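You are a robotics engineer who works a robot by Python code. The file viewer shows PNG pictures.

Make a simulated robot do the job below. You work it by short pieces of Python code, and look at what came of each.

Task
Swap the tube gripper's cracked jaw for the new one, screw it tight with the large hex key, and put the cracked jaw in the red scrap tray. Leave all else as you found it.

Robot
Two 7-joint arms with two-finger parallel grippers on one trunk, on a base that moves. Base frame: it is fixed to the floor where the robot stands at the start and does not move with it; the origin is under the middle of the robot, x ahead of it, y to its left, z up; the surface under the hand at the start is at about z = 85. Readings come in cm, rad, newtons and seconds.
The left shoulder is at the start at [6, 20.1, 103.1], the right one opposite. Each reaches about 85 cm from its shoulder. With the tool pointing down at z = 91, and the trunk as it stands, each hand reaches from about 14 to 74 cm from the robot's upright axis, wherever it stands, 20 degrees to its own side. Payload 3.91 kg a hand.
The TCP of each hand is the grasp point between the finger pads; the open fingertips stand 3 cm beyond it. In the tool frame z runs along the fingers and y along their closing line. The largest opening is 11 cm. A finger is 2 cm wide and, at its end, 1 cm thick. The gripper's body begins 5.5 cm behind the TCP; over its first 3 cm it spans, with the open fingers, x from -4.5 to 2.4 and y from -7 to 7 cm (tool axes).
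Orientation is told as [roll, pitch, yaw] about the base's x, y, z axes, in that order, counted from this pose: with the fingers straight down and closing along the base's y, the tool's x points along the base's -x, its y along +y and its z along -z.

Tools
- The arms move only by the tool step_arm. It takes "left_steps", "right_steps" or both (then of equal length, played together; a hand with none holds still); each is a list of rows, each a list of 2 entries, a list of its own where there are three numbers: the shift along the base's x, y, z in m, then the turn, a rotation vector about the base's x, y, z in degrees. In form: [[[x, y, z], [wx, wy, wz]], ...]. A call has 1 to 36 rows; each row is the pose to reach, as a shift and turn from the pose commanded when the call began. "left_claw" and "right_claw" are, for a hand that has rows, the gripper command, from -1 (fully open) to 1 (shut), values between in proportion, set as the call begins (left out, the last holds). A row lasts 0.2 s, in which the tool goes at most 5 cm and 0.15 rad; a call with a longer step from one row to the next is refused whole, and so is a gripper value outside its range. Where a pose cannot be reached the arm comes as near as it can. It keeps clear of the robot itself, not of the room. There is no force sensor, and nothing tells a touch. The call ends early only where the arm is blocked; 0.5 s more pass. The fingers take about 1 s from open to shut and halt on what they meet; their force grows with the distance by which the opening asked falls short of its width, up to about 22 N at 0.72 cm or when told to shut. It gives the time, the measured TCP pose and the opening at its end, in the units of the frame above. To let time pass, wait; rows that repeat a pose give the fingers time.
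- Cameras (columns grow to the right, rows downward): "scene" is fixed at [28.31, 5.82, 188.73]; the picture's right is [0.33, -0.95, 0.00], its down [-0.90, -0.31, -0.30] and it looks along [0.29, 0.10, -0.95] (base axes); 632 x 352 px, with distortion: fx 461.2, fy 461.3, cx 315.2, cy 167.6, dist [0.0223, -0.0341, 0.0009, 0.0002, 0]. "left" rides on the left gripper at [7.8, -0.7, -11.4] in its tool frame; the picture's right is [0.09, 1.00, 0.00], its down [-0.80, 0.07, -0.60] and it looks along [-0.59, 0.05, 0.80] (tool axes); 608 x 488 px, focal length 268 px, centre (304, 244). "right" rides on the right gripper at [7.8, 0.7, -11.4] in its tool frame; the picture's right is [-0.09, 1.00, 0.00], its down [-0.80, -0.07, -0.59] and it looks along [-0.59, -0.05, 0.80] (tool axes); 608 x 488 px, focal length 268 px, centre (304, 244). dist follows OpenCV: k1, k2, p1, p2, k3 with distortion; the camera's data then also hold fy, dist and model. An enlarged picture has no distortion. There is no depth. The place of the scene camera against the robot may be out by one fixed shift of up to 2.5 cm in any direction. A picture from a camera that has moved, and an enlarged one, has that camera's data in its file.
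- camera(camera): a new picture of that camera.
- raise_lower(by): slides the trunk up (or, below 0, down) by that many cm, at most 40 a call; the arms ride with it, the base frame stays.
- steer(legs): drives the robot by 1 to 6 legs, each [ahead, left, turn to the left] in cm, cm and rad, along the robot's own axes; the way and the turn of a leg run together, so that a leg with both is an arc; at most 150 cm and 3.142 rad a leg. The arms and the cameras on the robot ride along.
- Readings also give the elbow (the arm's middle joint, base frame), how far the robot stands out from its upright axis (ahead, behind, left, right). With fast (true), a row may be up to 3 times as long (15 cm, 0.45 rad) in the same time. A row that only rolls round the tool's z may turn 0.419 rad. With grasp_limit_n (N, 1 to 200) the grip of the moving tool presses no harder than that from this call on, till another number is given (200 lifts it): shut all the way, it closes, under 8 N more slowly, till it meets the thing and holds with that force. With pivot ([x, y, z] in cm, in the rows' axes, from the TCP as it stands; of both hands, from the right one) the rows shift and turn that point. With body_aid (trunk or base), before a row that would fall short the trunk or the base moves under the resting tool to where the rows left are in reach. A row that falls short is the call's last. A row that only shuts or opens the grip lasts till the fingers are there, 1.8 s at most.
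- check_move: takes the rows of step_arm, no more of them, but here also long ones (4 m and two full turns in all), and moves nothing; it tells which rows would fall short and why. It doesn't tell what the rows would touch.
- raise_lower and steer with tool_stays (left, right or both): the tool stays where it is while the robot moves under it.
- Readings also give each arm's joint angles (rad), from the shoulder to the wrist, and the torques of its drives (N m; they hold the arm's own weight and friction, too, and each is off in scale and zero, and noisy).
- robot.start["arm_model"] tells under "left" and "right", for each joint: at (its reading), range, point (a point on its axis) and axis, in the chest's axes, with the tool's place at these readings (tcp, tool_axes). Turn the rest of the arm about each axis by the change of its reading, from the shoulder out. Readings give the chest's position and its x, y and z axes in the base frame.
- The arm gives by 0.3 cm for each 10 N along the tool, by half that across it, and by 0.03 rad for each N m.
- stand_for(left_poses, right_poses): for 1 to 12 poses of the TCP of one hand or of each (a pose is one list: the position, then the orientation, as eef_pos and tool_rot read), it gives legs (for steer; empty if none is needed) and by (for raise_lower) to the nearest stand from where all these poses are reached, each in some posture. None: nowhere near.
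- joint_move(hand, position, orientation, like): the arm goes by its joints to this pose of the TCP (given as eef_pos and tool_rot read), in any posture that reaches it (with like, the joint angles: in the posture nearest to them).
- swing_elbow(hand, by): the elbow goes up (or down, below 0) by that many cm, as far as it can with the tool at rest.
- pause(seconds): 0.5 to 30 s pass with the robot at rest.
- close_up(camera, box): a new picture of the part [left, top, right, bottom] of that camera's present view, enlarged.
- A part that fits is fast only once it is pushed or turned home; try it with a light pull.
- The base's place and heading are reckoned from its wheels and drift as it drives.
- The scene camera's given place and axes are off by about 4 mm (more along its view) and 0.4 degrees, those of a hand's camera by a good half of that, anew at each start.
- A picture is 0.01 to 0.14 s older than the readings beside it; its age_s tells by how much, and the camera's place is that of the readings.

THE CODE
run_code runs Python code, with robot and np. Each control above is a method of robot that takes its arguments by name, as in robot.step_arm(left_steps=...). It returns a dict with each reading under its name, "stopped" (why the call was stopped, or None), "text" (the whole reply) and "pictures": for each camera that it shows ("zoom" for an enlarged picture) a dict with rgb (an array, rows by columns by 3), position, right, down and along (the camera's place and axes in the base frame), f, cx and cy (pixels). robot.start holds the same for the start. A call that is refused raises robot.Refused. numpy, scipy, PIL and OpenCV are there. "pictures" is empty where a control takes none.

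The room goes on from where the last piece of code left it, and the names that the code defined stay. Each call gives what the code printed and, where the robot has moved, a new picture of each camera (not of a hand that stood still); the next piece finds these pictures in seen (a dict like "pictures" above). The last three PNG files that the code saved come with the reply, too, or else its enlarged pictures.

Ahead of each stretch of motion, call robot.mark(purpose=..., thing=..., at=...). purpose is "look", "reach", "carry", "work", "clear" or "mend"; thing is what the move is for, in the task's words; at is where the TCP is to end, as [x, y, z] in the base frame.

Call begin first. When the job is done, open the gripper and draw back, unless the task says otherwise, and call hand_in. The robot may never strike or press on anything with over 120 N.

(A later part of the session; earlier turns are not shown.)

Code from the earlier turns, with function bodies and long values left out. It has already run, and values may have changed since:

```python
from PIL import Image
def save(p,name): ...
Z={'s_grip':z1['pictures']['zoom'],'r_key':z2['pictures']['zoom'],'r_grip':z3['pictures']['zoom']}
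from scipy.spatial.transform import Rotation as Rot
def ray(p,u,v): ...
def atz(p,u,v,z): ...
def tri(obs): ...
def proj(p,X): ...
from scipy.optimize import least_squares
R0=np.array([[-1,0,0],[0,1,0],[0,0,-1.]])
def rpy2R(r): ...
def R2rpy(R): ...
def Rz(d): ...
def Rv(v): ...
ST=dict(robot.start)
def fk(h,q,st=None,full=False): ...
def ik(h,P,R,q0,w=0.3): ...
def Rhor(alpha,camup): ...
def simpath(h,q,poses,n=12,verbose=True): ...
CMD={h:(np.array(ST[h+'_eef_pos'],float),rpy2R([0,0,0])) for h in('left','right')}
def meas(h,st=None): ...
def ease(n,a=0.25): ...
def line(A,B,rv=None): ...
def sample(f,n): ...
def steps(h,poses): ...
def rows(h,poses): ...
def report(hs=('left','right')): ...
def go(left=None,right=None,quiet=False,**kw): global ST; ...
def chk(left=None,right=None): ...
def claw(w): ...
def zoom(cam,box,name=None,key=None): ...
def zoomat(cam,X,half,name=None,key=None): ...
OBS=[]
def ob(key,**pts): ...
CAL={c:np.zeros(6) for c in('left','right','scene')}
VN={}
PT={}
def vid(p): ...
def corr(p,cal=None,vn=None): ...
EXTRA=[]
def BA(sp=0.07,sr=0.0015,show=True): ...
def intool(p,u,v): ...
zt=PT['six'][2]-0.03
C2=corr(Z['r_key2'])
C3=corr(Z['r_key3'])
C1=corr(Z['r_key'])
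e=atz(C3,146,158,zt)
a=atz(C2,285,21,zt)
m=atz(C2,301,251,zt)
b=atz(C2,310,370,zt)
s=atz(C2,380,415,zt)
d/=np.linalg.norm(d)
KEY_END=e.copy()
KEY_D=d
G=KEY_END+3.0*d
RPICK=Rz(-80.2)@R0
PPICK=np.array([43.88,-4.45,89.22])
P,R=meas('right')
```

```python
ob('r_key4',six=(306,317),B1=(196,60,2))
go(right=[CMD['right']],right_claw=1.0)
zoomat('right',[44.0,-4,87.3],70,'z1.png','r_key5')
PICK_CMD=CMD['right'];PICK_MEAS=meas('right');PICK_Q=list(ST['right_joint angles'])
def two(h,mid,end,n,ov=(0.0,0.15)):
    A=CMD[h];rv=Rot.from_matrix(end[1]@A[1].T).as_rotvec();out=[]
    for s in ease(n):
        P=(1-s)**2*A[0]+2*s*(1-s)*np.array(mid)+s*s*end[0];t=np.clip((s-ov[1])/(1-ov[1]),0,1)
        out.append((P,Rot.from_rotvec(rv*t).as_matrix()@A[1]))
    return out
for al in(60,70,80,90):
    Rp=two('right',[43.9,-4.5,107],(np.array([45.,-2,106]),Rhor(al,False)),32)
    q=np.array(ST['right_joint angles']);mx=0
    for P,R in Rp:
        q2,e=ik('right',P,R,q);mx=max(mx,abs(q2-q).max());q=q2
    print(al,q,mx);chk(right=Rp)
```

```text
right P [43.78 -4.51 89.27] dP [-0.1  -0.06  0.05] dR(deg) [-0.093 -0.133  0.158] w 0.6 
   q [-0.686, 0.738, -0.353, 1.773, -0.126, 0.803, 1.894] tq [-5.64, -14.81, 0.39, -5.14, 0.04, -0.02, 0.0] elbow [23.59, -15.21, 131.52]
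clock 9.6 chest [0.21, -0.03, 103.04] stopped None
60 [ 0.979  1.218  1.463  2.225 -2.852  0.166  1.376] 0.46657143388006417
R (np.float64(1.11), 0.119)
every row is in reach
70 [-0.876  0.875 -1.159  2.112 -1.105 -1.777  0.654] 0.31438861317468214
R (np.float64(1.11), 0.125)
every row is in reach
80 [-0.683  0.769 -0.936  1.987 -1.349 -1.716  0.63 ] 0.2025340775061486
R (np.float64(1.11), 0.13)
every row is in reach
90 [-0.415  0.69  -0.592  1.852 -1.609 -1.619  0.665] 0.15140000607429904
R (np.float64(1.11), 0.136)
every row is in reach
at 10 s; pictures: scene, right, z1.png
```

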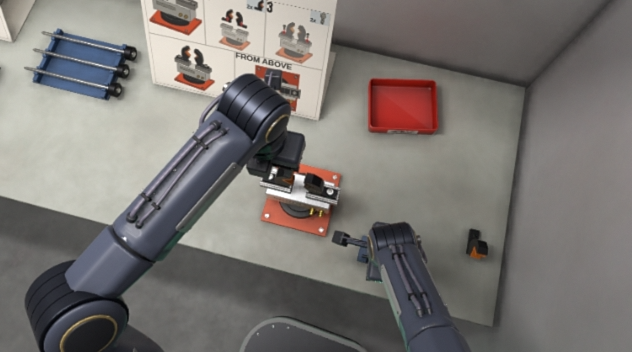

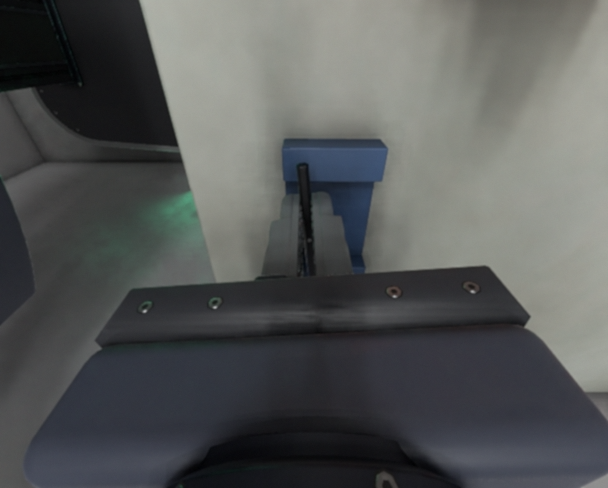

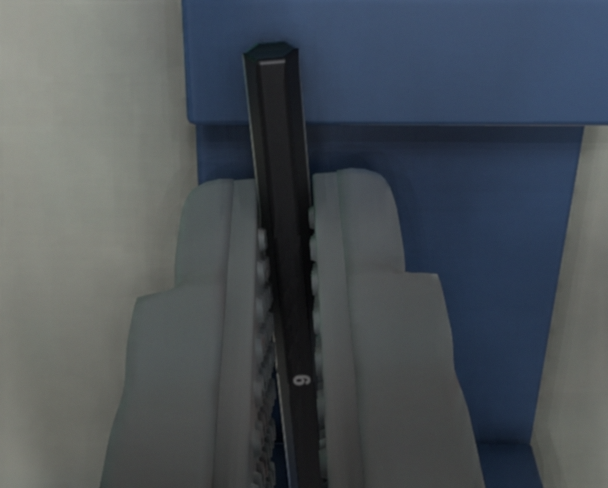

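```python
HO_R=(np.array([48.,-2,104]),Rhor(90,False))
Rp=two('right',[43.9,-4.5,106],HO_R,30)
hp=np.array([[7.8,0.7,-11.4],[10.3,0,-11.4],[2.4,7,-5.5],[2.4,-7,-5.5],[-4.5,7,-5.5],[-4.5,-7,-5.5],[3,0,2],[-6,3.2,2],[-6,0,2],[0,0,-20.5]])
W=np.array([P+hp@R.T for P,R in Rp]);print('min z',W[:,:,2].min(0));print('max y',W[:,:,1].max(0));print('max x',W[:,:,0].max(0))
print(steps('right',Rp));t=robot.check_move(right_steps=rows('right',Rp))['text'];print(t)
if 'every row' in t and steps('right',Rp)[1]<0.15:
    robot.mark(purpose='carry',thing='large hex key',at=list(HO_R[0]))
    go(right=Rp)
    HO_PATH=Rp
    zoomat('left',[48,0,106],80,'z1.png','l_ho1')
    zoomat('scene',[47,1.5,107],45,'z2.png','s_ho1')
    zoomat('right',[48,0,102.5],70,'z3.png','r_ho1')
```

```text
min z [ 96.2    93.7    95.014  95.014  95.014  95.014  87.514  87.514  87.514 104.   ]
max y [ 3.388  5.732  1.018 -3.244 -3.188 -7.5   -0.     0.198 -0.    -4.418]
max x [47.3   48.    50.448 55.    51.623 55.    48.    51.375 51.117 48.   ]
(np.float64(1.13), 0.144)
every row is in reach
right P [ 47.78  -2.02 104.17] dP [-0.22 -0.02  0.17] dR(deg) [ 0.051  0.09  -0.16 ] w 0.6 
   q [-0.389, 0.791, -0.609, 1.752, -1.573, -1.662, 0.67] tq [-6.28, -16.03, 0.47, -4.26, 0.7, -1.38, -0.02] elbow [28.05, -19.59, 128.86]
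clock 16.0 chest [0.21, -0.05, 103.03] stopped None
at 16 s; pictures: scene, right, z1.png, z2.png, z3.png
```

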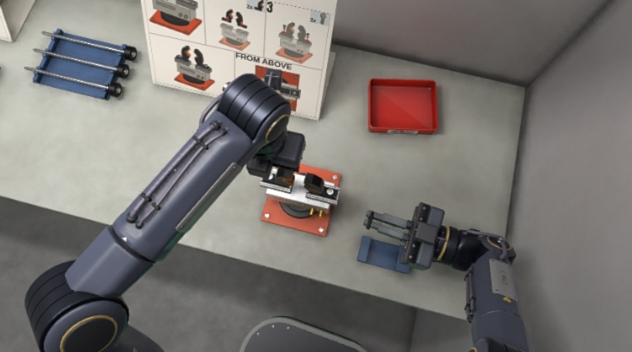

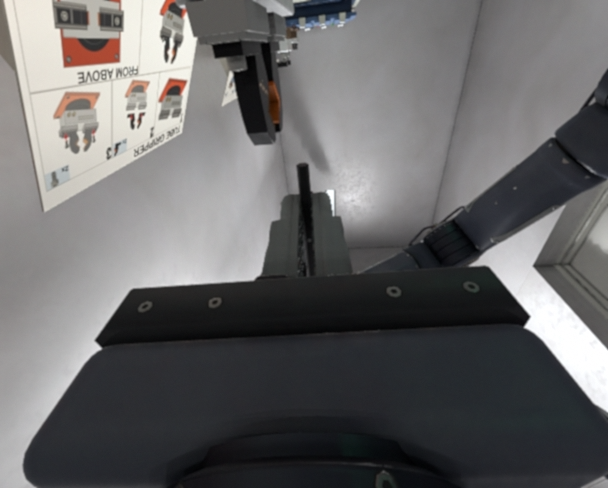

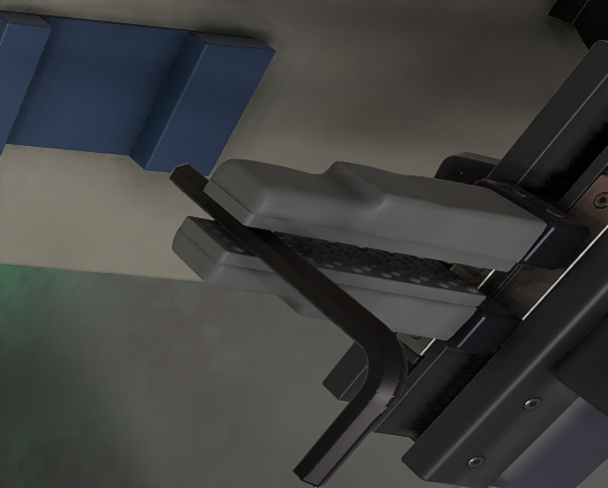

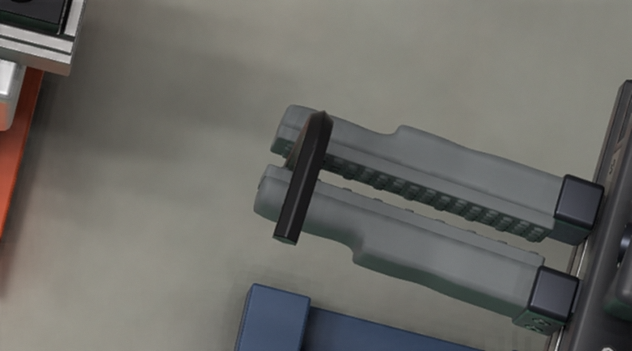

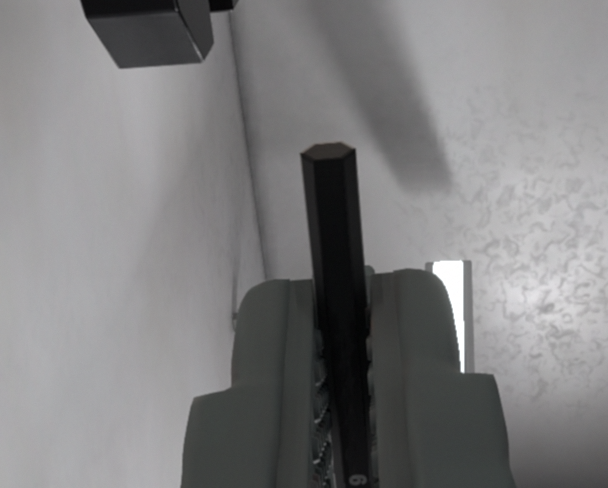

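```python
from PIL import ImageDraw
KL,KS=8.91,3.17
def keylines(T,K,L=None,S=None):
    # T tip centre; K columns: short-arm direction, normal of L plane, up along long arm
    L=L or KL;S=S or KS;rb=0.9;out=[];hexp=[(0.3464*np.cos(a),0.3464*np.sin(a)) for a in np.radians(np.arange(0,360,60))]
    path=[((0,0),0),((0,L-rb),0)]+[((rb-rb*np.cos(a),L-rb+rb*np.sin(a)),a) for a in np.radians([22.5,45,67.5,90])]+[((S,L),np.pi/2)]
    rings=[[T+K@np.array([c[0]+u*np.cos(a),v,c[1]-u*np.sin(a)]) for u,v in hexp] for c,a in path]
    for i in range(6): out.append([r[i] for r in rings])
    out.append(rings[0]+rings[0][:1]);out.append(rings[-1]+rings[-1][:1]);return out
def overlay(key,lines,name,col=(0,255,0),crop=None,sc=2,vn=None,gain=1.0):
    p=Z[key] if isinstance(key,str) else key;c=corr(p,vn=vn)
    a=np.asarray(p['rgb']).astype(float);a=255*(a/255)**(1/gain)
    im=Image.fromarray(a.astype(np.uint8));x0=y0=0
    if crop: im=im.crop(crop);x0,y0=crop[:2]
    im=im.resize((im.width*sc,im.height*sc),Image.BICUBIC);dr=ImageDraw.Draw(im)
    for l in lines:
        dr.line([tuple((proj(c,X)-(x0,y0))*sc) for X in l],fill=col,width=1)
    im.save(name)
P,R=meas('right');Pp,Rpk=PICK_MEAS
kd_t=Rpk.T@KEY_D;tip_t=Rpk.T@(KEY_END-Pp);tip_t[1]=0;print(tip_t,kd_t)
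T0=P+R@tip_t;up=-R[:,0];K0=np.c_[R[:,1],np.cross(up,R[:,1]),up];print(T0,K0)
overlay('l_ho1',keylines(T0,K0),'z1.png',gain=1.5);overlay('s_ho1',keylines(T0,K0),'z2.png',crop=(200,70,420,280),sc=4,gain=1.5);overlay('r_ho1',keylines(T0,K0),'z3.png',gain=1.5)
r0=dict(robot.start['pictures']['right']);print('wall foot',atz(r0,215,0,0),atz(r0,240,100,0))
s0=dict(robot.start['pictures']['scene'],cam='scene');s0=corr(s0);print('table corners',atz(s0,527,87,85.1),atz(s0,493,325,85.1))
```

```text
[2.971 0.    1.988] [-1.    -0.003  0.002]
[ 47.781  -0.03  101.201] [[-1.    -0.003  0.002]
 [ 0.003 -1.    -0.001]
 [ 0.002 -0.001  1.   ]]
wall foot [ 13.857 -34.155   0.   ] [ 45.621 -32.583   0.   ]
table corners [ 96.525 -27.888  85.1  ] [ 38.997 -32.073  85.1  ]
at 16 s; pictures: z1.png, z2.png, z3.png
```

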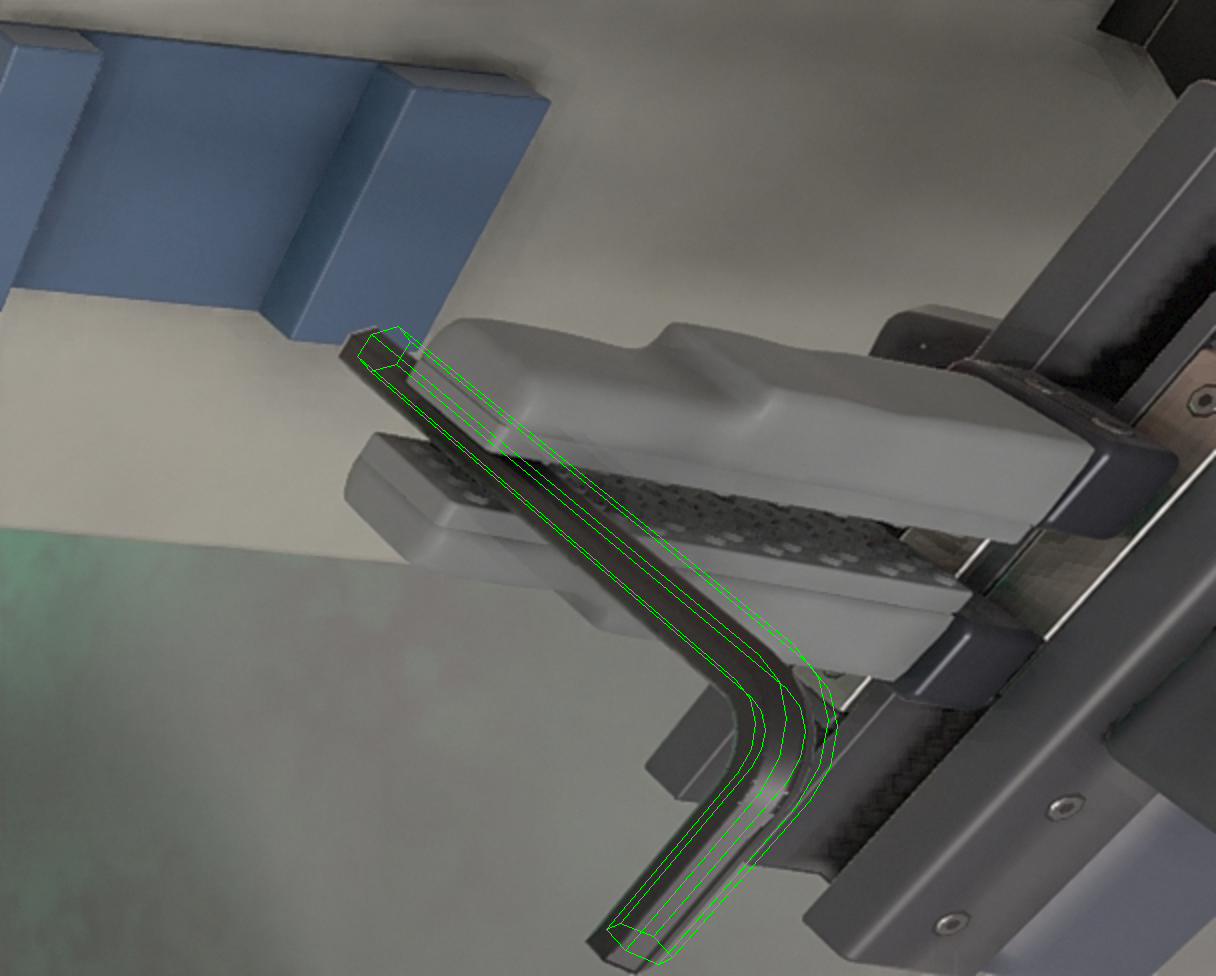

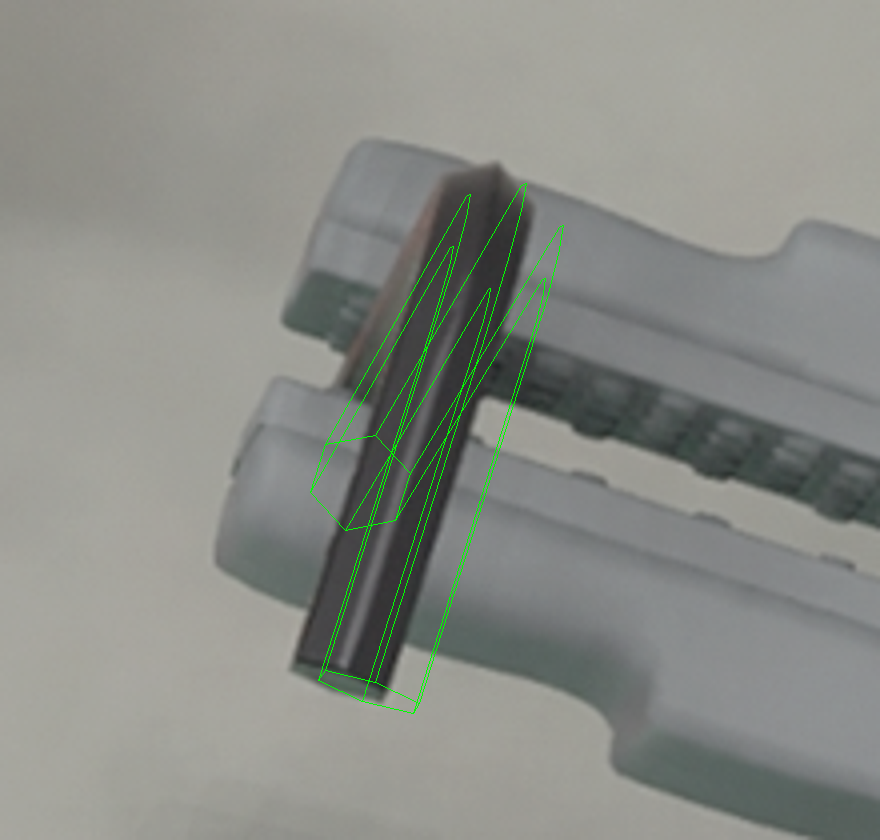

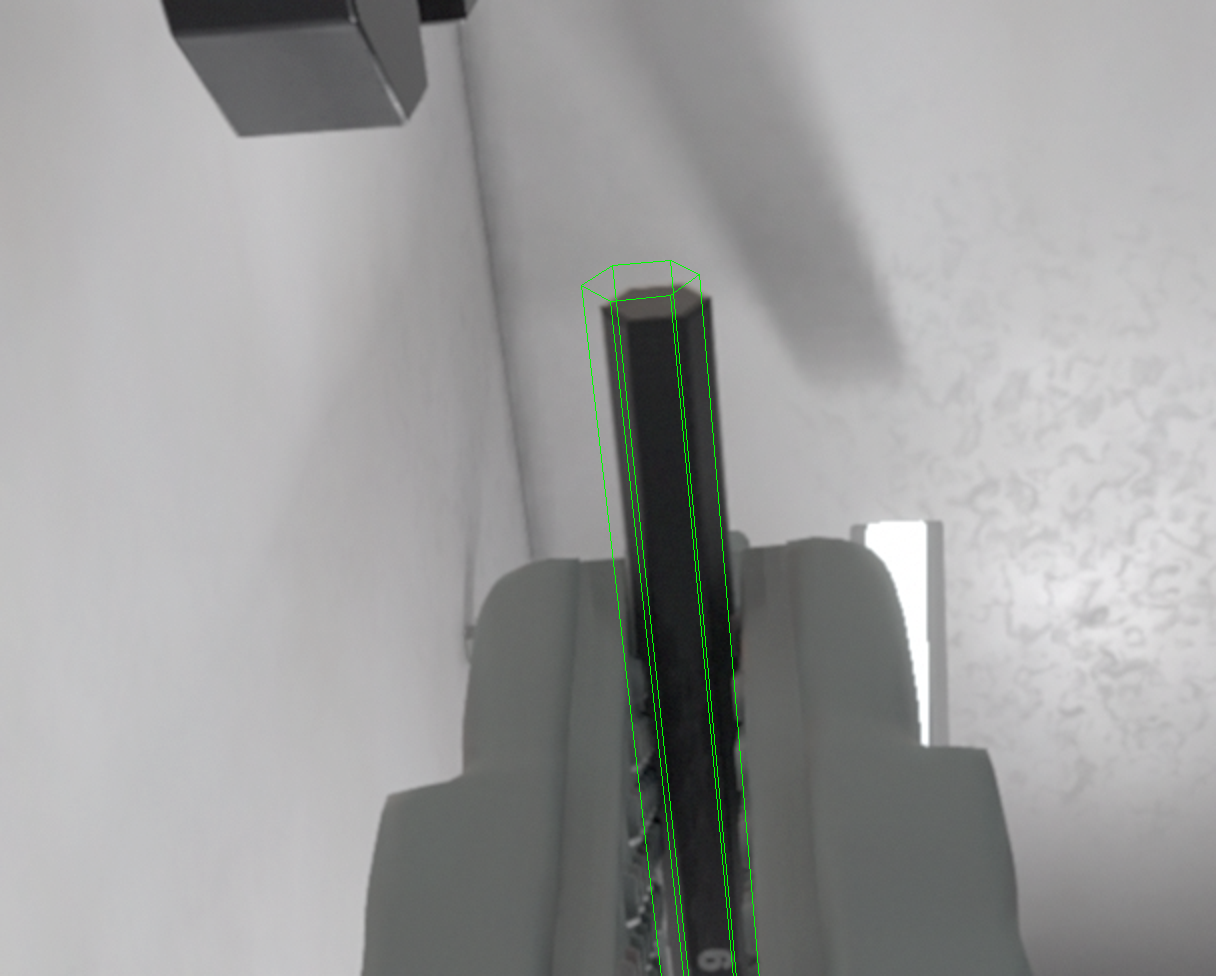

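```python
ob('r_ho1',tip0=(328,151.5,1.5))
ob('l_ho1',tip0=(179.5,171.5,2),se0=(308,476,2))
ob('s_ho1',se0=(284.8,240.5,1.5))
zoom('right',[215,20,315,160],'z1.png','r_side1')
BA()
print(PT['tip0']-T0,PT['se0']-(T0+K0@[KS,0,KL]))
for uv in[(97,343),(530,318),(22,465),(104,350)]:
    o,d=intool(dict(robot.start['pictures']['right'],cam='right',st=robot.start),*uv);print(uv,[o+d*(x-o[0])/d[0] for x in(2.4,)])
```

```text
cost 34.12775219589247 n 118
left [ 0.069 -0.058 -0.02 ] [0.252 0.002 0.115]
right [-0.096  0.05  -0.109] [ 0.084 -0.127  0.149]
scene [1.539 0.379 0.498] [-0.149  0.097 -0.012]
('left', np.float64(34.1), np.float64(26.9), np.float64(123.08)) [-0.059  0.013 -0.018] [ 0.004  0.045 -0.023]
('right', np.float64(42.94), np.float64(3.45), np.float64(100.73)) [ 0.097 -0.049  0.037] [-0.005 -0.007 -0.008]
('left', np.float64(56.56), np.float64(20.3), np.float64(127.39)) [-0.018 -0.032  0.029] [-0.02   0.016 -0.006]
('left', np.float64(56.66), np.float64(20.36), np.float64(127.56)) [-0.03   0.029 -0.015] [ 0.017 -0.032  0.003]
('right', np.float64(29.68), np.float64(-3.76), np.float64(127.5)) [ 0.008 -0.013 -0.007] [ 0.01   0.016 -0.039]
('right', np.float64(47.06), np.float64(-13.35), np.float64(96.53)) [ 0.05   0.006 -0.021] [-0.001 -0.004 -0.003]
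('right', np.float64(42.97), np.float64(3.53), np.float64(108.57)) [-0.049  0.05  -0.004] [ 0.011  0.012 -0.003]
A3 [48.331 -8.649 86.957]
B1 [42.368 -2.669 86.941]
B2 [42.227 -0.872 86.942]
B3 [47.683 -0.414 86.939]
B4 [47.85  -2.22  86.943]
cNL [43.7   22.337 85.801]
cNR [44.841  7.339 85.791]
pFL [57.481 22.185 86.41 ]
pFR [58.449  9.629 86.507]
pNL [44.933 21.175 86.397]
pNR [45.892  8.634 86.421]
sL [51.108 21.777 97.151]
sR [52.089  9.027 97.219]
se0 [ 44.485   0.242 110.313]
six [44.078 -6.104 87.64 ]
tip0 [ 47.777   0.472 101.505]
[-0.004  0.502  0.304] [-0.14   0.271  0.198]
(97, 343) [array([ 2.4  , -4.939, -7.751])]
(530, 318) [array([ 2.4  ,  5.359, -7.712])]
(22, 465) [array([  2.4  ,  -4.746, -10.151])]
(104, 350) [array([ 2.4  , -4.628, -7.958])]
at 16 s; pictures: z1.png
```

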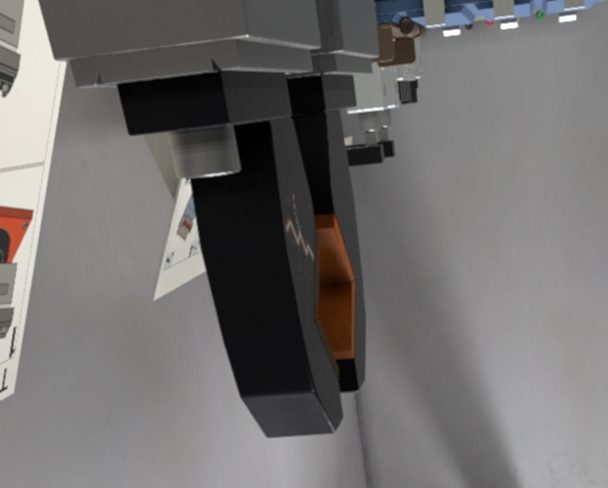

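```python
for k,uv in(('r_key5',(272,53)),('r_ho1',(328,151.5))):
    o,d=intool(Z[k],*uv);print(k,o+d*(2.2-o[2])/d[2])
def aty(c,u,v,y):
    o,d=ray(c,u,v);return o+d*(y-o[1])/d[1]
def atx(c,u,v,x):
    o,d=ray(c,u,v);return o+d*(x-o[0])/d[0]
c=corr(Z['r_side1']);print('jaw top',aty(c,300,435,12.7),'head top',aty(c,207,177,8.4),'head bottom',aty(c,205,129,8.4),'foot end top',aty(c,180,128,7.6),'wall top',aty(c,180,76,7.3))
def bez(A,ctrl,B,n,rot=(0,1),rv=None):
    from math import comb
    pts=[A[0]]+[np.array(c,float) for c in ctrl]+[np.array(B[0],float)];m=len(pts)-1
    rv=Rot.from_matrix(B[1]@A[1].T).as_rotvec() if rv is None else np.radians(rv);out=[]
    for s in ease(n):
        P=sum(comb(m,i)*s**i*(1-s)**(m-i)*p for i,p in enumerate(pts));t=np.clip((s-rot[0])/(rot[1]-rot[0]),0,1)
        out.append((P,Rot.from_rotvec(rv*t).as_matrix()@A[1]))
    return out
HO_L=(np.array([47.35,0.2,110.5]),Rz(-180)@R0)
Lp=bez(CMD['left'],[[47.35,1,117],[47.35,0.2,118]],HO_L,14,rot=(0,.6))
print(np.array([p for p,_ in Lp]));t=robot.check_move(left_steps=rows('left',Lp))['text'];print(steps('left',Lp),t)
if 'every row' in t:
    robot.mark(purpose='reach',thing='large hex key',at=list(HO_L[0]))
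    go(left=Lp,left_claw=claw(3.2))
    zoomat('left',[47.5,0.2,106],90,'z1.png','l_ho2')
```

```text
r_key5 [ 2.986 -0.024  2.2  ]
r_ho1 [2.747 0.071 2.2  ]
jaw top [ 51.762  12.7   103.649] head top [51.935  8.4   97.395] head bottom [51.786  8.4   96.63 ] foot end top [52.075  7.6   96.566] wall top [51.81   7.3   95.822]
[[ 48.877  17.655 116.076]
 [ 48.652  15.188 116.224]
 [ 48.359  11.954 116.424]
 [ 48.079   8.834 116.6  ]
 [ 47.856   6.321 116.683]
 [ 47.684   4.347 116.64 ]
 [ 47.556   2.85  116.438]
 [ 47.466   1.763 116.041]
 [ 47.407   1.021 115.416]
 [ 47.372   0.559 114.531]
 [ 47.356   0.312 113.35 ]
 [ 47.351   0.221 112.066]
 [ 47.35    0.202 111.058]
 [ 47.35    0.2   110.5  ]]
(np.float64(3.25), 0.013) every row is in reach
left P [ 47.2    0.05 110.48] dP [-0.15 -0.15 -0.02] dR(deg) [0.057 0.115 0.32 ] w 3.18 
   q [-0.339, 0.661, 0.469, 1.206, -0.534, 1.592, -2.321] tq [-5.34, -12.78, 3.53, -4.35, 0.07, 0.04, -0.1] elbow [25.73, 22.69, 130.56]
clock 19.8 chest [0.13, -0.02, 103.04] stopped None
at 20 s; pictures: scene, right, left, z1.png
```

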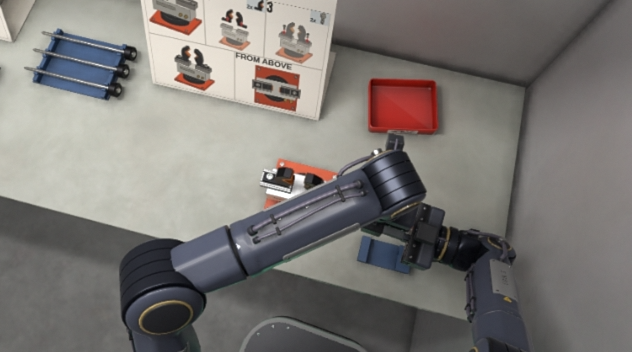

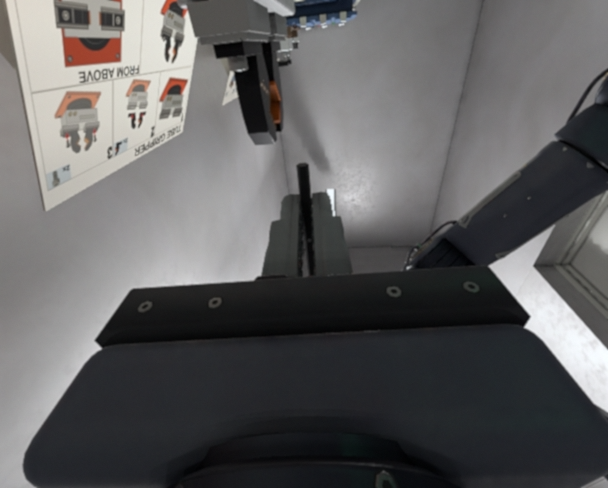

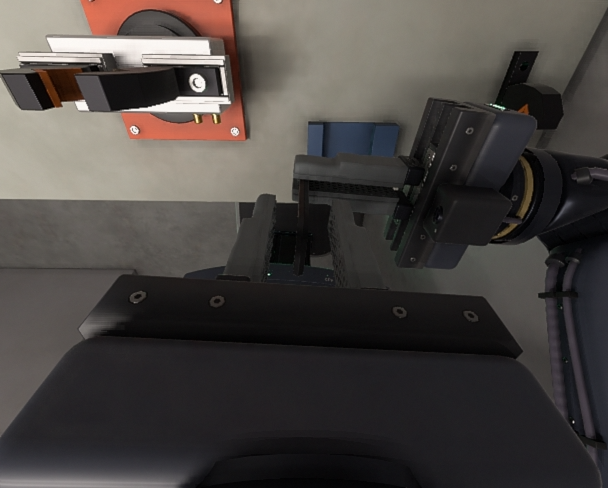

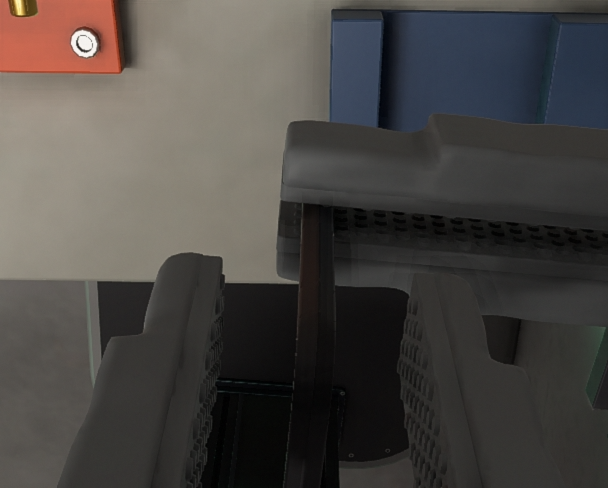

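```python
zoom('left',[150,40,260,128],None,'l_screw3')
zoom('left',[60,30,200,142],None,'l_jaw3')
zoom('left',[250,165,360,285],None,'l_ho3')
zoom('left',[480,40,590,140],None,'l_new3')
def show(key,name,gain=1.6,sc=2,crop=None): overlay(key,[],name,gain=gain,sc=sc,crop=crop)
show('l_screw3','z1.png',1.2);show('l_jaw3','z2.png',2.0)
T1=np.array([47.78,0.25,101.42])
overlay('l_ho3',keylines(T1,K0),'z3.png',gain=2.2)
```

```text
at 20 s; pictures: z1.png, z2.png, z3.png
```

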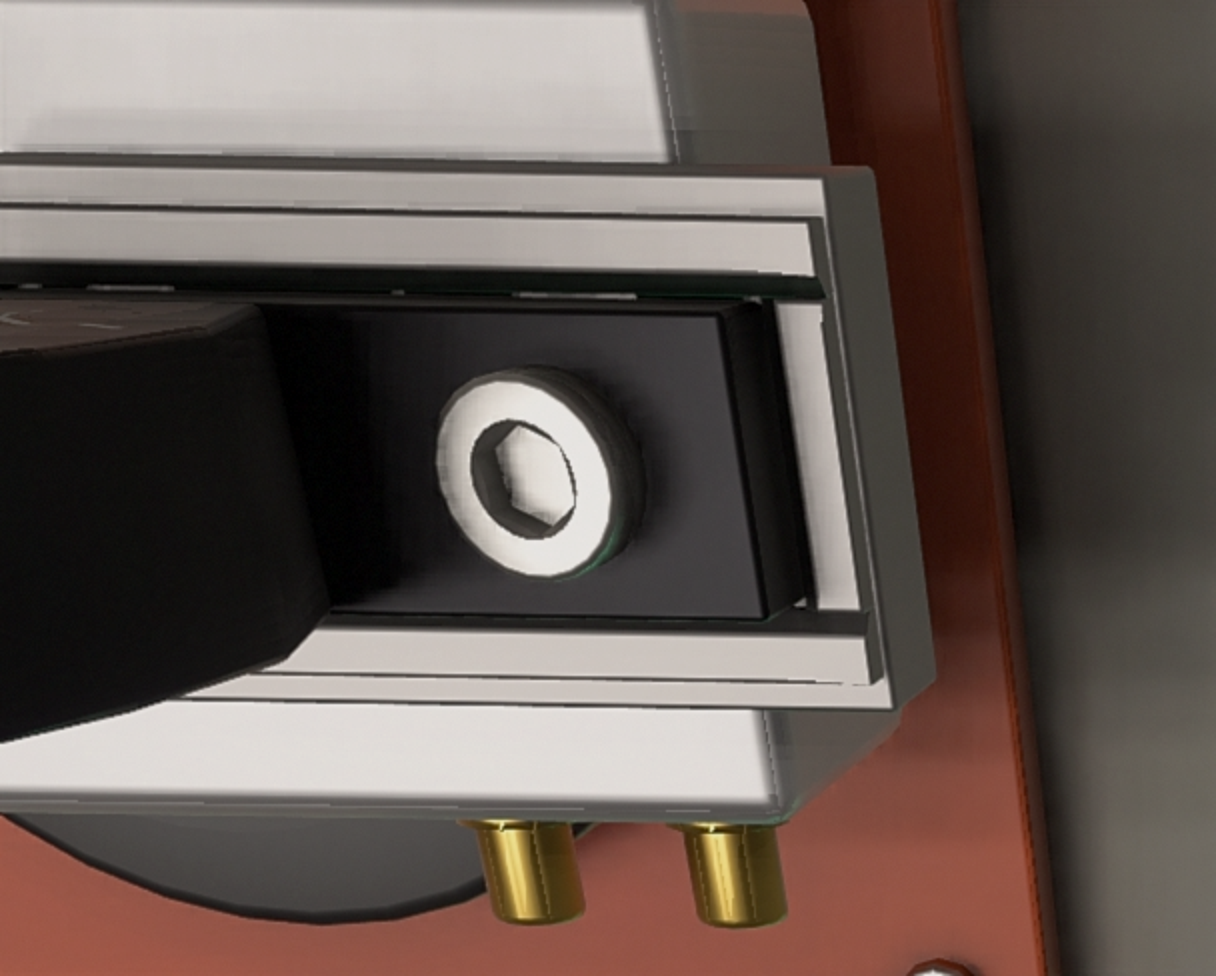

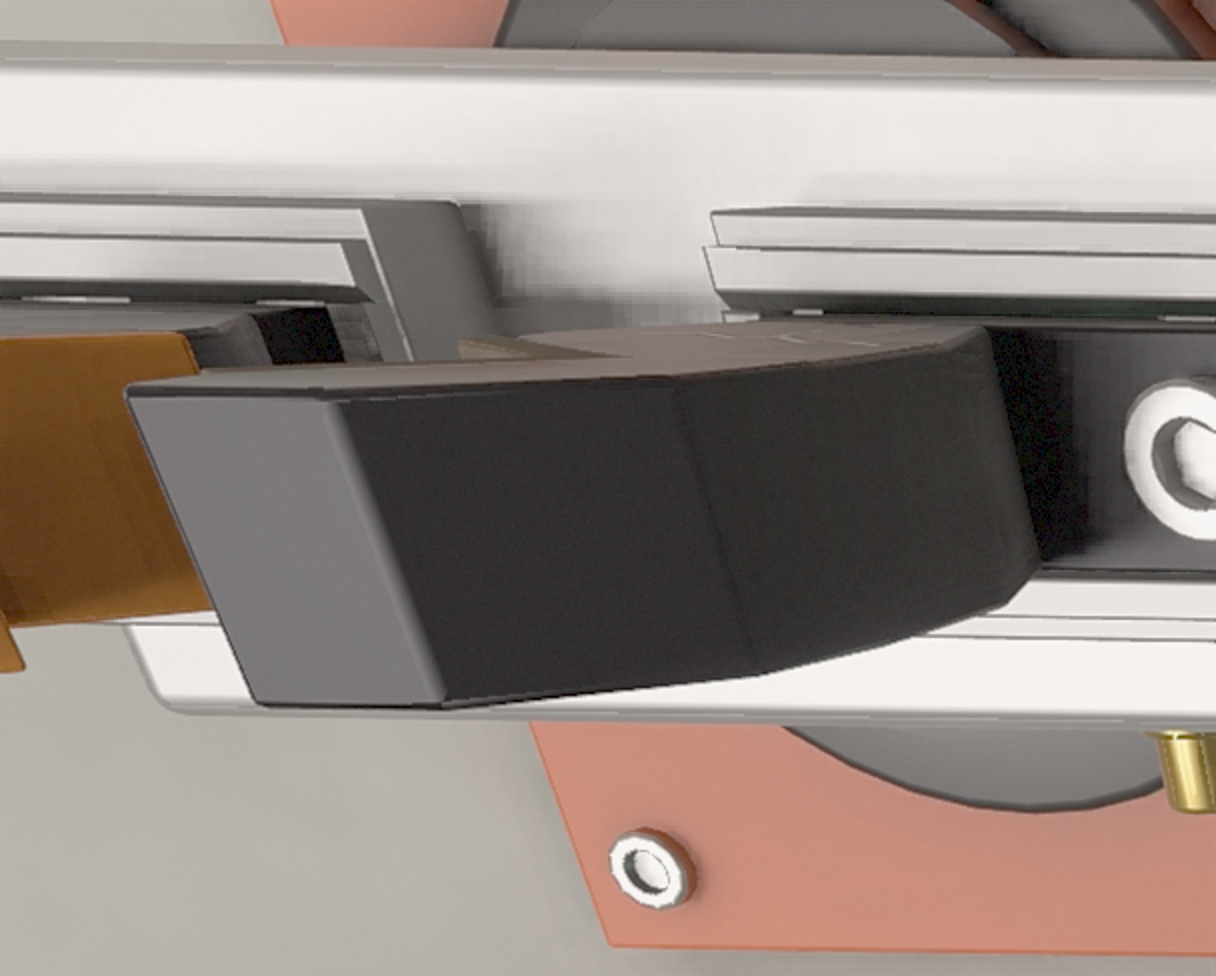

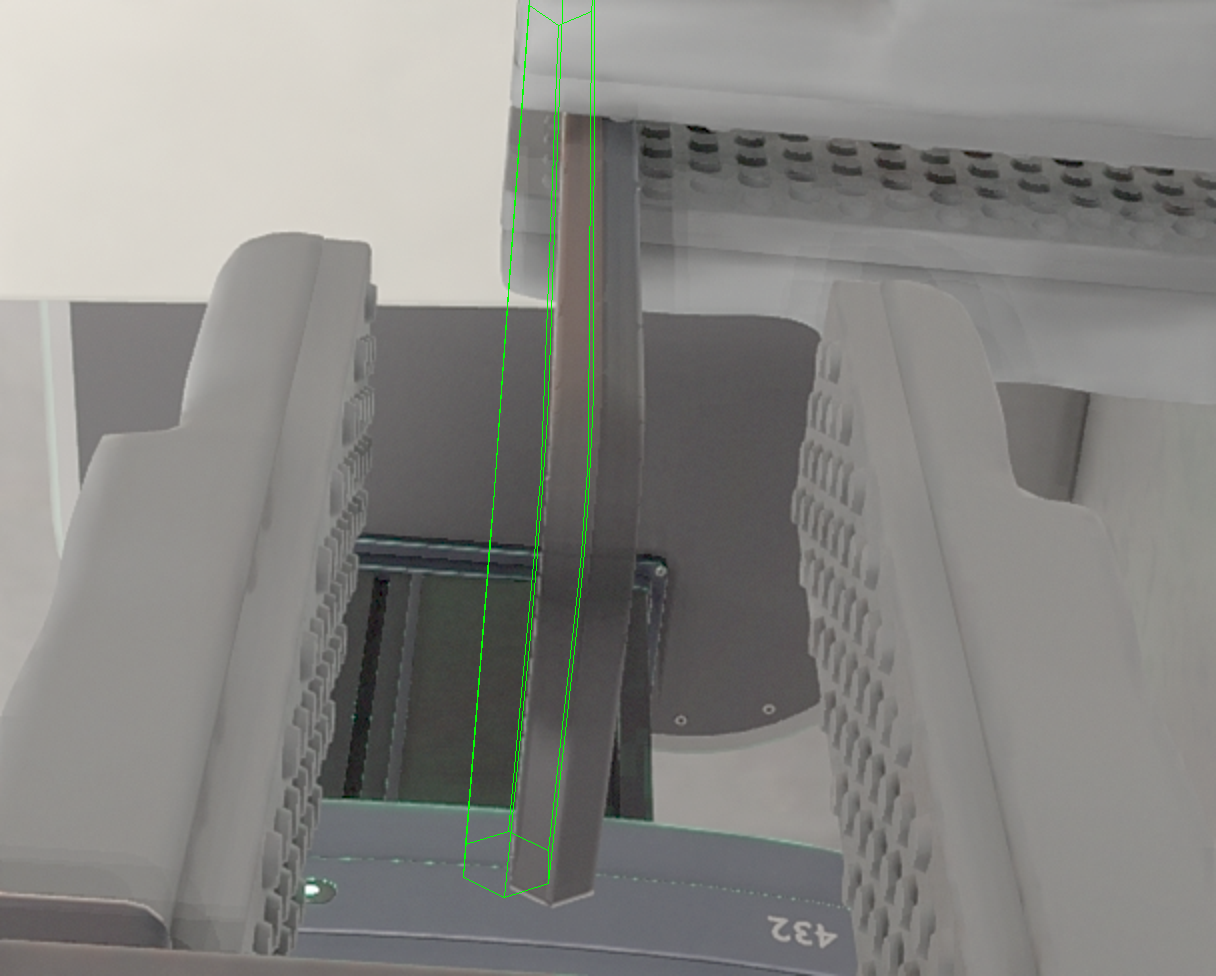

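```python
ob('l_screw3',sR=(262.3,239.3,1))
ob('l_jaw3',pNL=(324,435),T1f=(63.5,195,2),T2f=(167,200,2),T3f=(337,190,2),T1n=(127,352,2),T2n=(222,352,2),T3n=(380,337,2))
ob('l_screw2',T1f=(80,235,2),T2f=(178,246,2),T3f=(258,231,2),T1n=(50,377,2),T2n=(142,385,2),T3n=(224,365,2))
ob('s_grip',T1f=(312,96,2),T2f=(365,107,2),T3f=(430,143,3),T1n=(293,170,2),T2n=(347,181,2),T3n=(411,215,3))
ob('l_ho2',pNR=(86,43),B3=(332,20,2),B4=(382,21,2))
BA(sp=0.1)
U=PT['sL']-PT['sR'];U[2]=0;U/=np.linalg.norm(U);V=np.array([U[1],-U[0],0]);print(U,V,np.degrees(np.arctan2(V[1],V[0])))
def loc(X): d=X-PT['sR'];return np.array([d@V,d@U,d[2]])
for n in('T1f','T2f','T3f','T1n','T2n','T3n'): print(n,loc(PT[n]))
def atplane(c,u,v,p0,nrm):
    o,d=ray(c,u,v);return o+d*((p0-o)@nrm)/(d@nrm)
c=corr(Z['l_screw2']);print('far face',[loc(atplane(c,u,v,PT['T2f'],V)) for u,v in[(236,187),(180,160),(168,202),(45,143)]])
c=corr(Z['l_jaw3']);print('near face',[loc(atplane(c,u/2,v/2,PT['T2n'],V)) for u,v in[(1005,603),(1040,570)]])
c=corr(Z['l_screw3']);print('foot corners',[loc(atz(c,u/2,v/2,PT['sR'][2]-.8)) for u,v in[(722,314),(766,619),(330,612)]])
print('head r',[loc(atz(c,u/2,v/2,PT['sR'][2])) for u,v in[(438,460),(612,490),(510,380),(540,577)]])
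print('csk r',[loc(atz(c,u/2,v/2,PT['sR'][2])) for u,v in[(471,468),(577,490),(518,420),(532,539)]])
for dz in(.3,.4,.5):
    H=np.array([atz(c,u/2,v/2,PT['sR'][2]-dz) for u,v in[(522,425),(497,447),(510,503),(553,527)]]);print(dz,[loc(h)[:2] for h in H])
```

```text
cost 44.61692238209539 n 164
left [ 0.03  -0.09  -0.042] [0.271 0.007 0.087]
right [-0.143  0.051 -0.076] [ 0.102 -0.104  0.127]
scene [1.743 0.419 0.387] [-0.147 -0.006 -0.044]
('left', np.float64(34.1), np.float64(26.9), np.float64(123.08)) [-0.08   0.045 -0.033] [ 0.004  0.035 -0.007]
('right', np.float64(42.94), np.float64(3.45), np.float64(100.73)) [ 0.11  -0.066  0.043] [-0.003 -0.005 -0.008]
('left', np.float64(56.56), np.float64(20.3), np.float64(127.39)) [-0.006 -0.065  0.049] [-0.018  0.01   0.002]
('left', np.float64(56.66), np.float64(20.36), np.float64(127.56)) [-0.076 -0.023 -0.025] [-0.022 -0.004  0.007]
('left', np.float64(55.01), np.float64(0.63), np.float64(121.9)) [0.042 0.118 0.002] [ 0.035 -0.038 -0.02 ]
('right', np.float64(29.68), np.float64(-3.76), np.float64(127.5)) [-0.026 -0.035 -0.003] [ 0.01   0.029 -0.027]
('right', np.float64(47.06), np.float64(-13.35), np.float64(96.53)) [ 0.075  0.008 -0.032] [-0.001 -0.003 -0.002]
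('right', np.float64(42.97), np.float64(3.53), np.float64(108.57)) [-0.041  0.025  0.001] [ 0.001  0.005 -0.004]
A3 [48.314 -8.709 86.894]
B1 [42.338 -2.724 86.877]
B2 [42.196 -0.925 86.879]
B3 [47.661 -0.465 86.871]
B4 [47.825 -2.272 86.884]
T1f [ 52.612  14.015 103.385]
T1n [ 50.698  13.846 103.437]
T2f [ 52.707  12.634 103.403]
T2n [ 50.83   12.488 103.432]
T3f [ 52.865  11.069 101.915]
T3n [ 50.964  10.883 101.996]
cNL [43.658 22.315 85.72 ]
cNR [44.809  7.295 85.719]
pFL [57.461 22.176 86.348]
pFR [58.438  9.601 86.443]
pNL [44.889 21.154 86.333]
pNR [45.863  8.584 86.323]
sL [51.084 21.761 97.083]
sR [52.09   8.983 97.13 ]
se0 [ 44.484   0.149 110.233]
six [44.054 -6.164 87.58 ]
tip0 [ 47.844   0.48  101.498]
[-0.078  0.997  0.   ] [0.997 0.078 0.   ] 4.502014230377168
T1f [0.915 4.975 6.255]
T2f [0.902 3.591 6.272]
T3f [0.936 2.018 4.785]
T1n [-1.006  4.957  6.307]
T2n [-0.981  3.593  6.302]
T3n [-0.973  1.983  4.866]
far face [array([0.902, 1.275, 1.004]), array([ 0.902,  1.699, -1.09 ]), array([0.902, 2.929, 3.028]), array([ 0.902,  4.09 , -1.268])]
near face [array([-0.981,  1.493,  1.284]), array([-0.981,  1.935, -0.73 ])]
foot corners [array([ 0.978, -1.381, -0.8  ]), array([-0.969, -1.365, -0.8  ]), array([-0.974,  1.948, -0.8  ])]
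head r [array([0.11 , 0.597, 0.   ]), array([-0.057, -0.616,  0.   ]), array([ 0.606, -0.029,  0.   ]), array([-0.617,  0.023,  0.   ])]
csk r [array([0.064, 0.371, 0.   ]), array([-0.061, -0.364,  0.   ]), array([ 0.365, -0.033,  0.   ]), array([-0.375,  0.029,  0.   ])]
0.3 [array([0.31 , 0.048]), array([0.17 , 0.259]), array([-0.181,  0.243]), array([-0.329, -0.039])]
0.4 [array([0.301, 0.082]), array([0.161, 0.294]), array([-0.191,  0.278]), array([-0.34 , -0.006])]
0.5 [array([0.293, 0.116]), array([0.152, 0.329]), array([-0.201,  0.313]), array([-0.351,  0.028])]
at 20 s; pictures: none, as the robot has not moved
```

```python
go(left=[CMD['left']],left_claw=1.0)
zoom('left',[250,165,360,285],None,'l_ho4');zoom('right',[255,130,355,210],None,'r_ho4')
show('l_ho4','z1.png',2.2,1);show('r_ho4','z2.png',1.6,1)
```

```text
left P [ 47.19   0.09 110.52] dP [-0.16 -0.11  0.02] dR(deg) [ 0.115  0.172 -0.263] w 0.55 
   q [-0.337, 0.661, 0.471, 1.206, -0.534, 1.593, -2.33] tq [-5.21, -12.65, 3.42, -4.72, 0.03, -0.04, -0.09] elbow [25.73, 22.69, 130.56]
clock 20.8 chest [0.13, -0.02, 103.04] stopped None
at 21 s; pictures: scene, right, left, z1.png, z2.png
```

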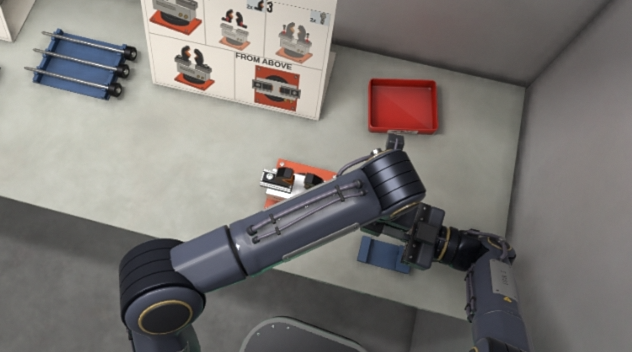

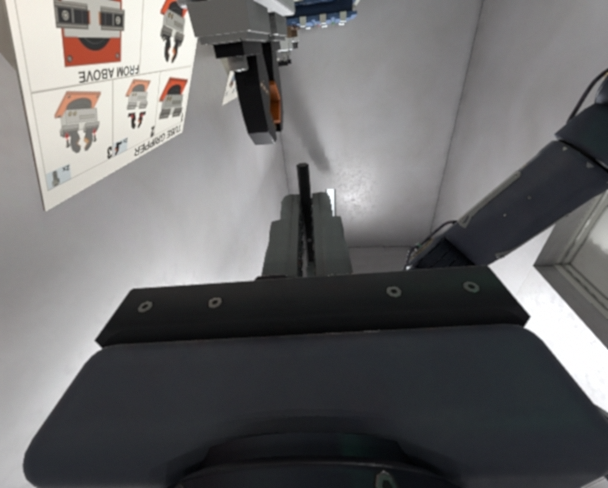

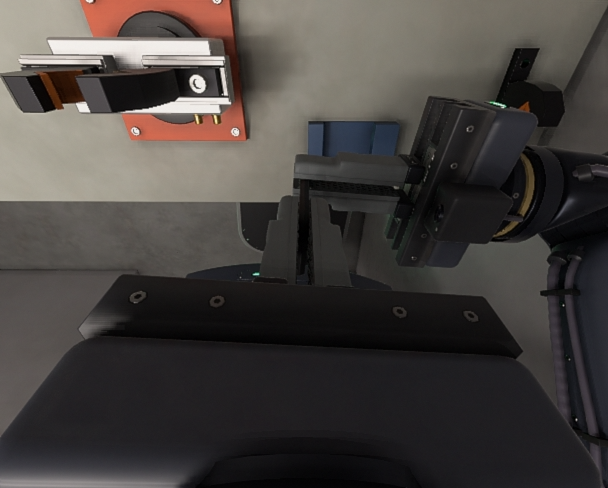

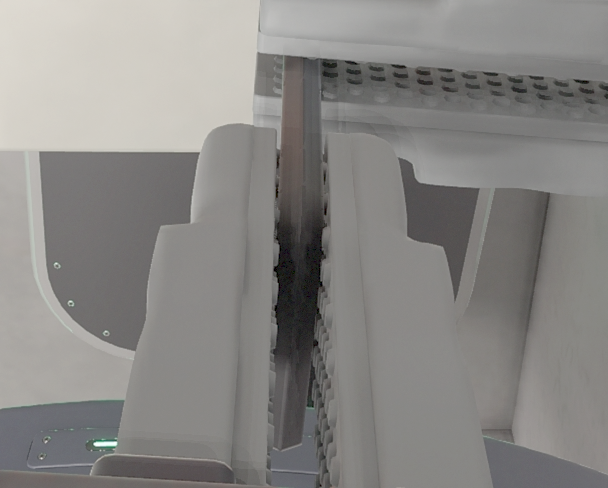

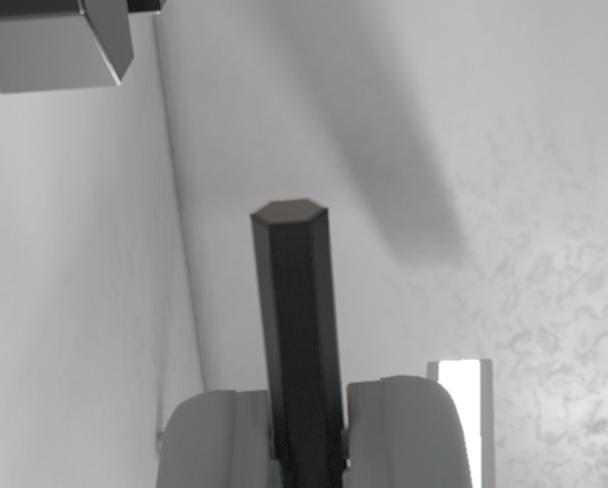

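```python
HO_LM=meas('left');HO_RM=meas('right')
def Rtilt(t,yaw=94.5):
    return Rz(yaw-90)@Rv([t,0,0])@Rz(90)@R0
print(Rtilt(35))
VIEW=(np.array([53.,-3.5,103]),Rtilt(35))
Rp=bez(CMD['right'],[[48,-7,104],[50,-7,103.5]],VIEW,16,rot=(0.1,1))
TIP=np.array([0.62,0,9.05])
def keypose(tip,psi,tilt=None):
    R=Rz(psi)@R0
    if tilt is not None: R=R@tilt
    return (np.array(tip,float)-R@TIP,R)
B=keypose(PT['sR']+[0.12,0.05,0.8],-170)
Lp=[CMD['left']]*3+bez(CMD['left'],[[50,6,110.5],[B[0][0],B[0][1],110.5]],B,13,rot=(0,.7))
t=robot.check_move(left_steps=rows('left',Lp),right_steps=rows('right',Rp))['text'];print(steps('left',Lp),steps('right',Rp),t)
if 'every row' in t:
    robot.mark(purpose='clear',thing='large hex key',at=list(VIEW[0]))
    go(right=[CMD['right']],right_claw=claw(4.5),quiet=True)
    robot.mark(purpose='carry',thing='large hex key',at=list(B[0]))
    go(Lp,Rp)
    zoomat('left',PT['sR']+[0,0,.4],45,None,'l_ins1');zoomat('right',PT['sR']+[0,0,1.2],45,None,'r_ins1')
    show('l_ins1','z1.png',1.4);show('r_ins1','z2.png',1.4)
```

```text
[[ 0.064 -0.997 -0.045]
 [-0.817 -0.078  0.572]
 [-0.574  0.    -0.819]]
(np.float64(1.44), 0.023) (np.float64(0.82), 0.081) every row is in reach
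left P [ 51.48   8.94 107.03] dP [-0.119  0.014  0.05 ] dR(deg) [ 0.063  0.302 -0.111] w 0.55 
   q [-0.159, 0.63, 0.405, 1.251, -0.541, 1.504, -2.363] tq [-6.29, -12.56, 3.42, -5.04, 0.02, 0.07, -0.03] elbow [25.78, 26.46, 129.9]
right P [ 52.95  -3.56 103.16] dP [-0.05 -0.06  0.16] dR(deg) [0.096 0.337 0.211] w 4.5 
   q [-0.756, 0.843, -0.972, 1.347, -2.201, -1.421, 1.215] tq [-6.71, -16.42, -1.01, -5.92, 0.59, -0.21, -0.04] elbow [24.45, -11.7, 130.2]
clock 26.3 chest [0.14, 0.02, 103.05] stopped None
at 26 s; pictures: scene, right, left, z1.png, z2.png
```

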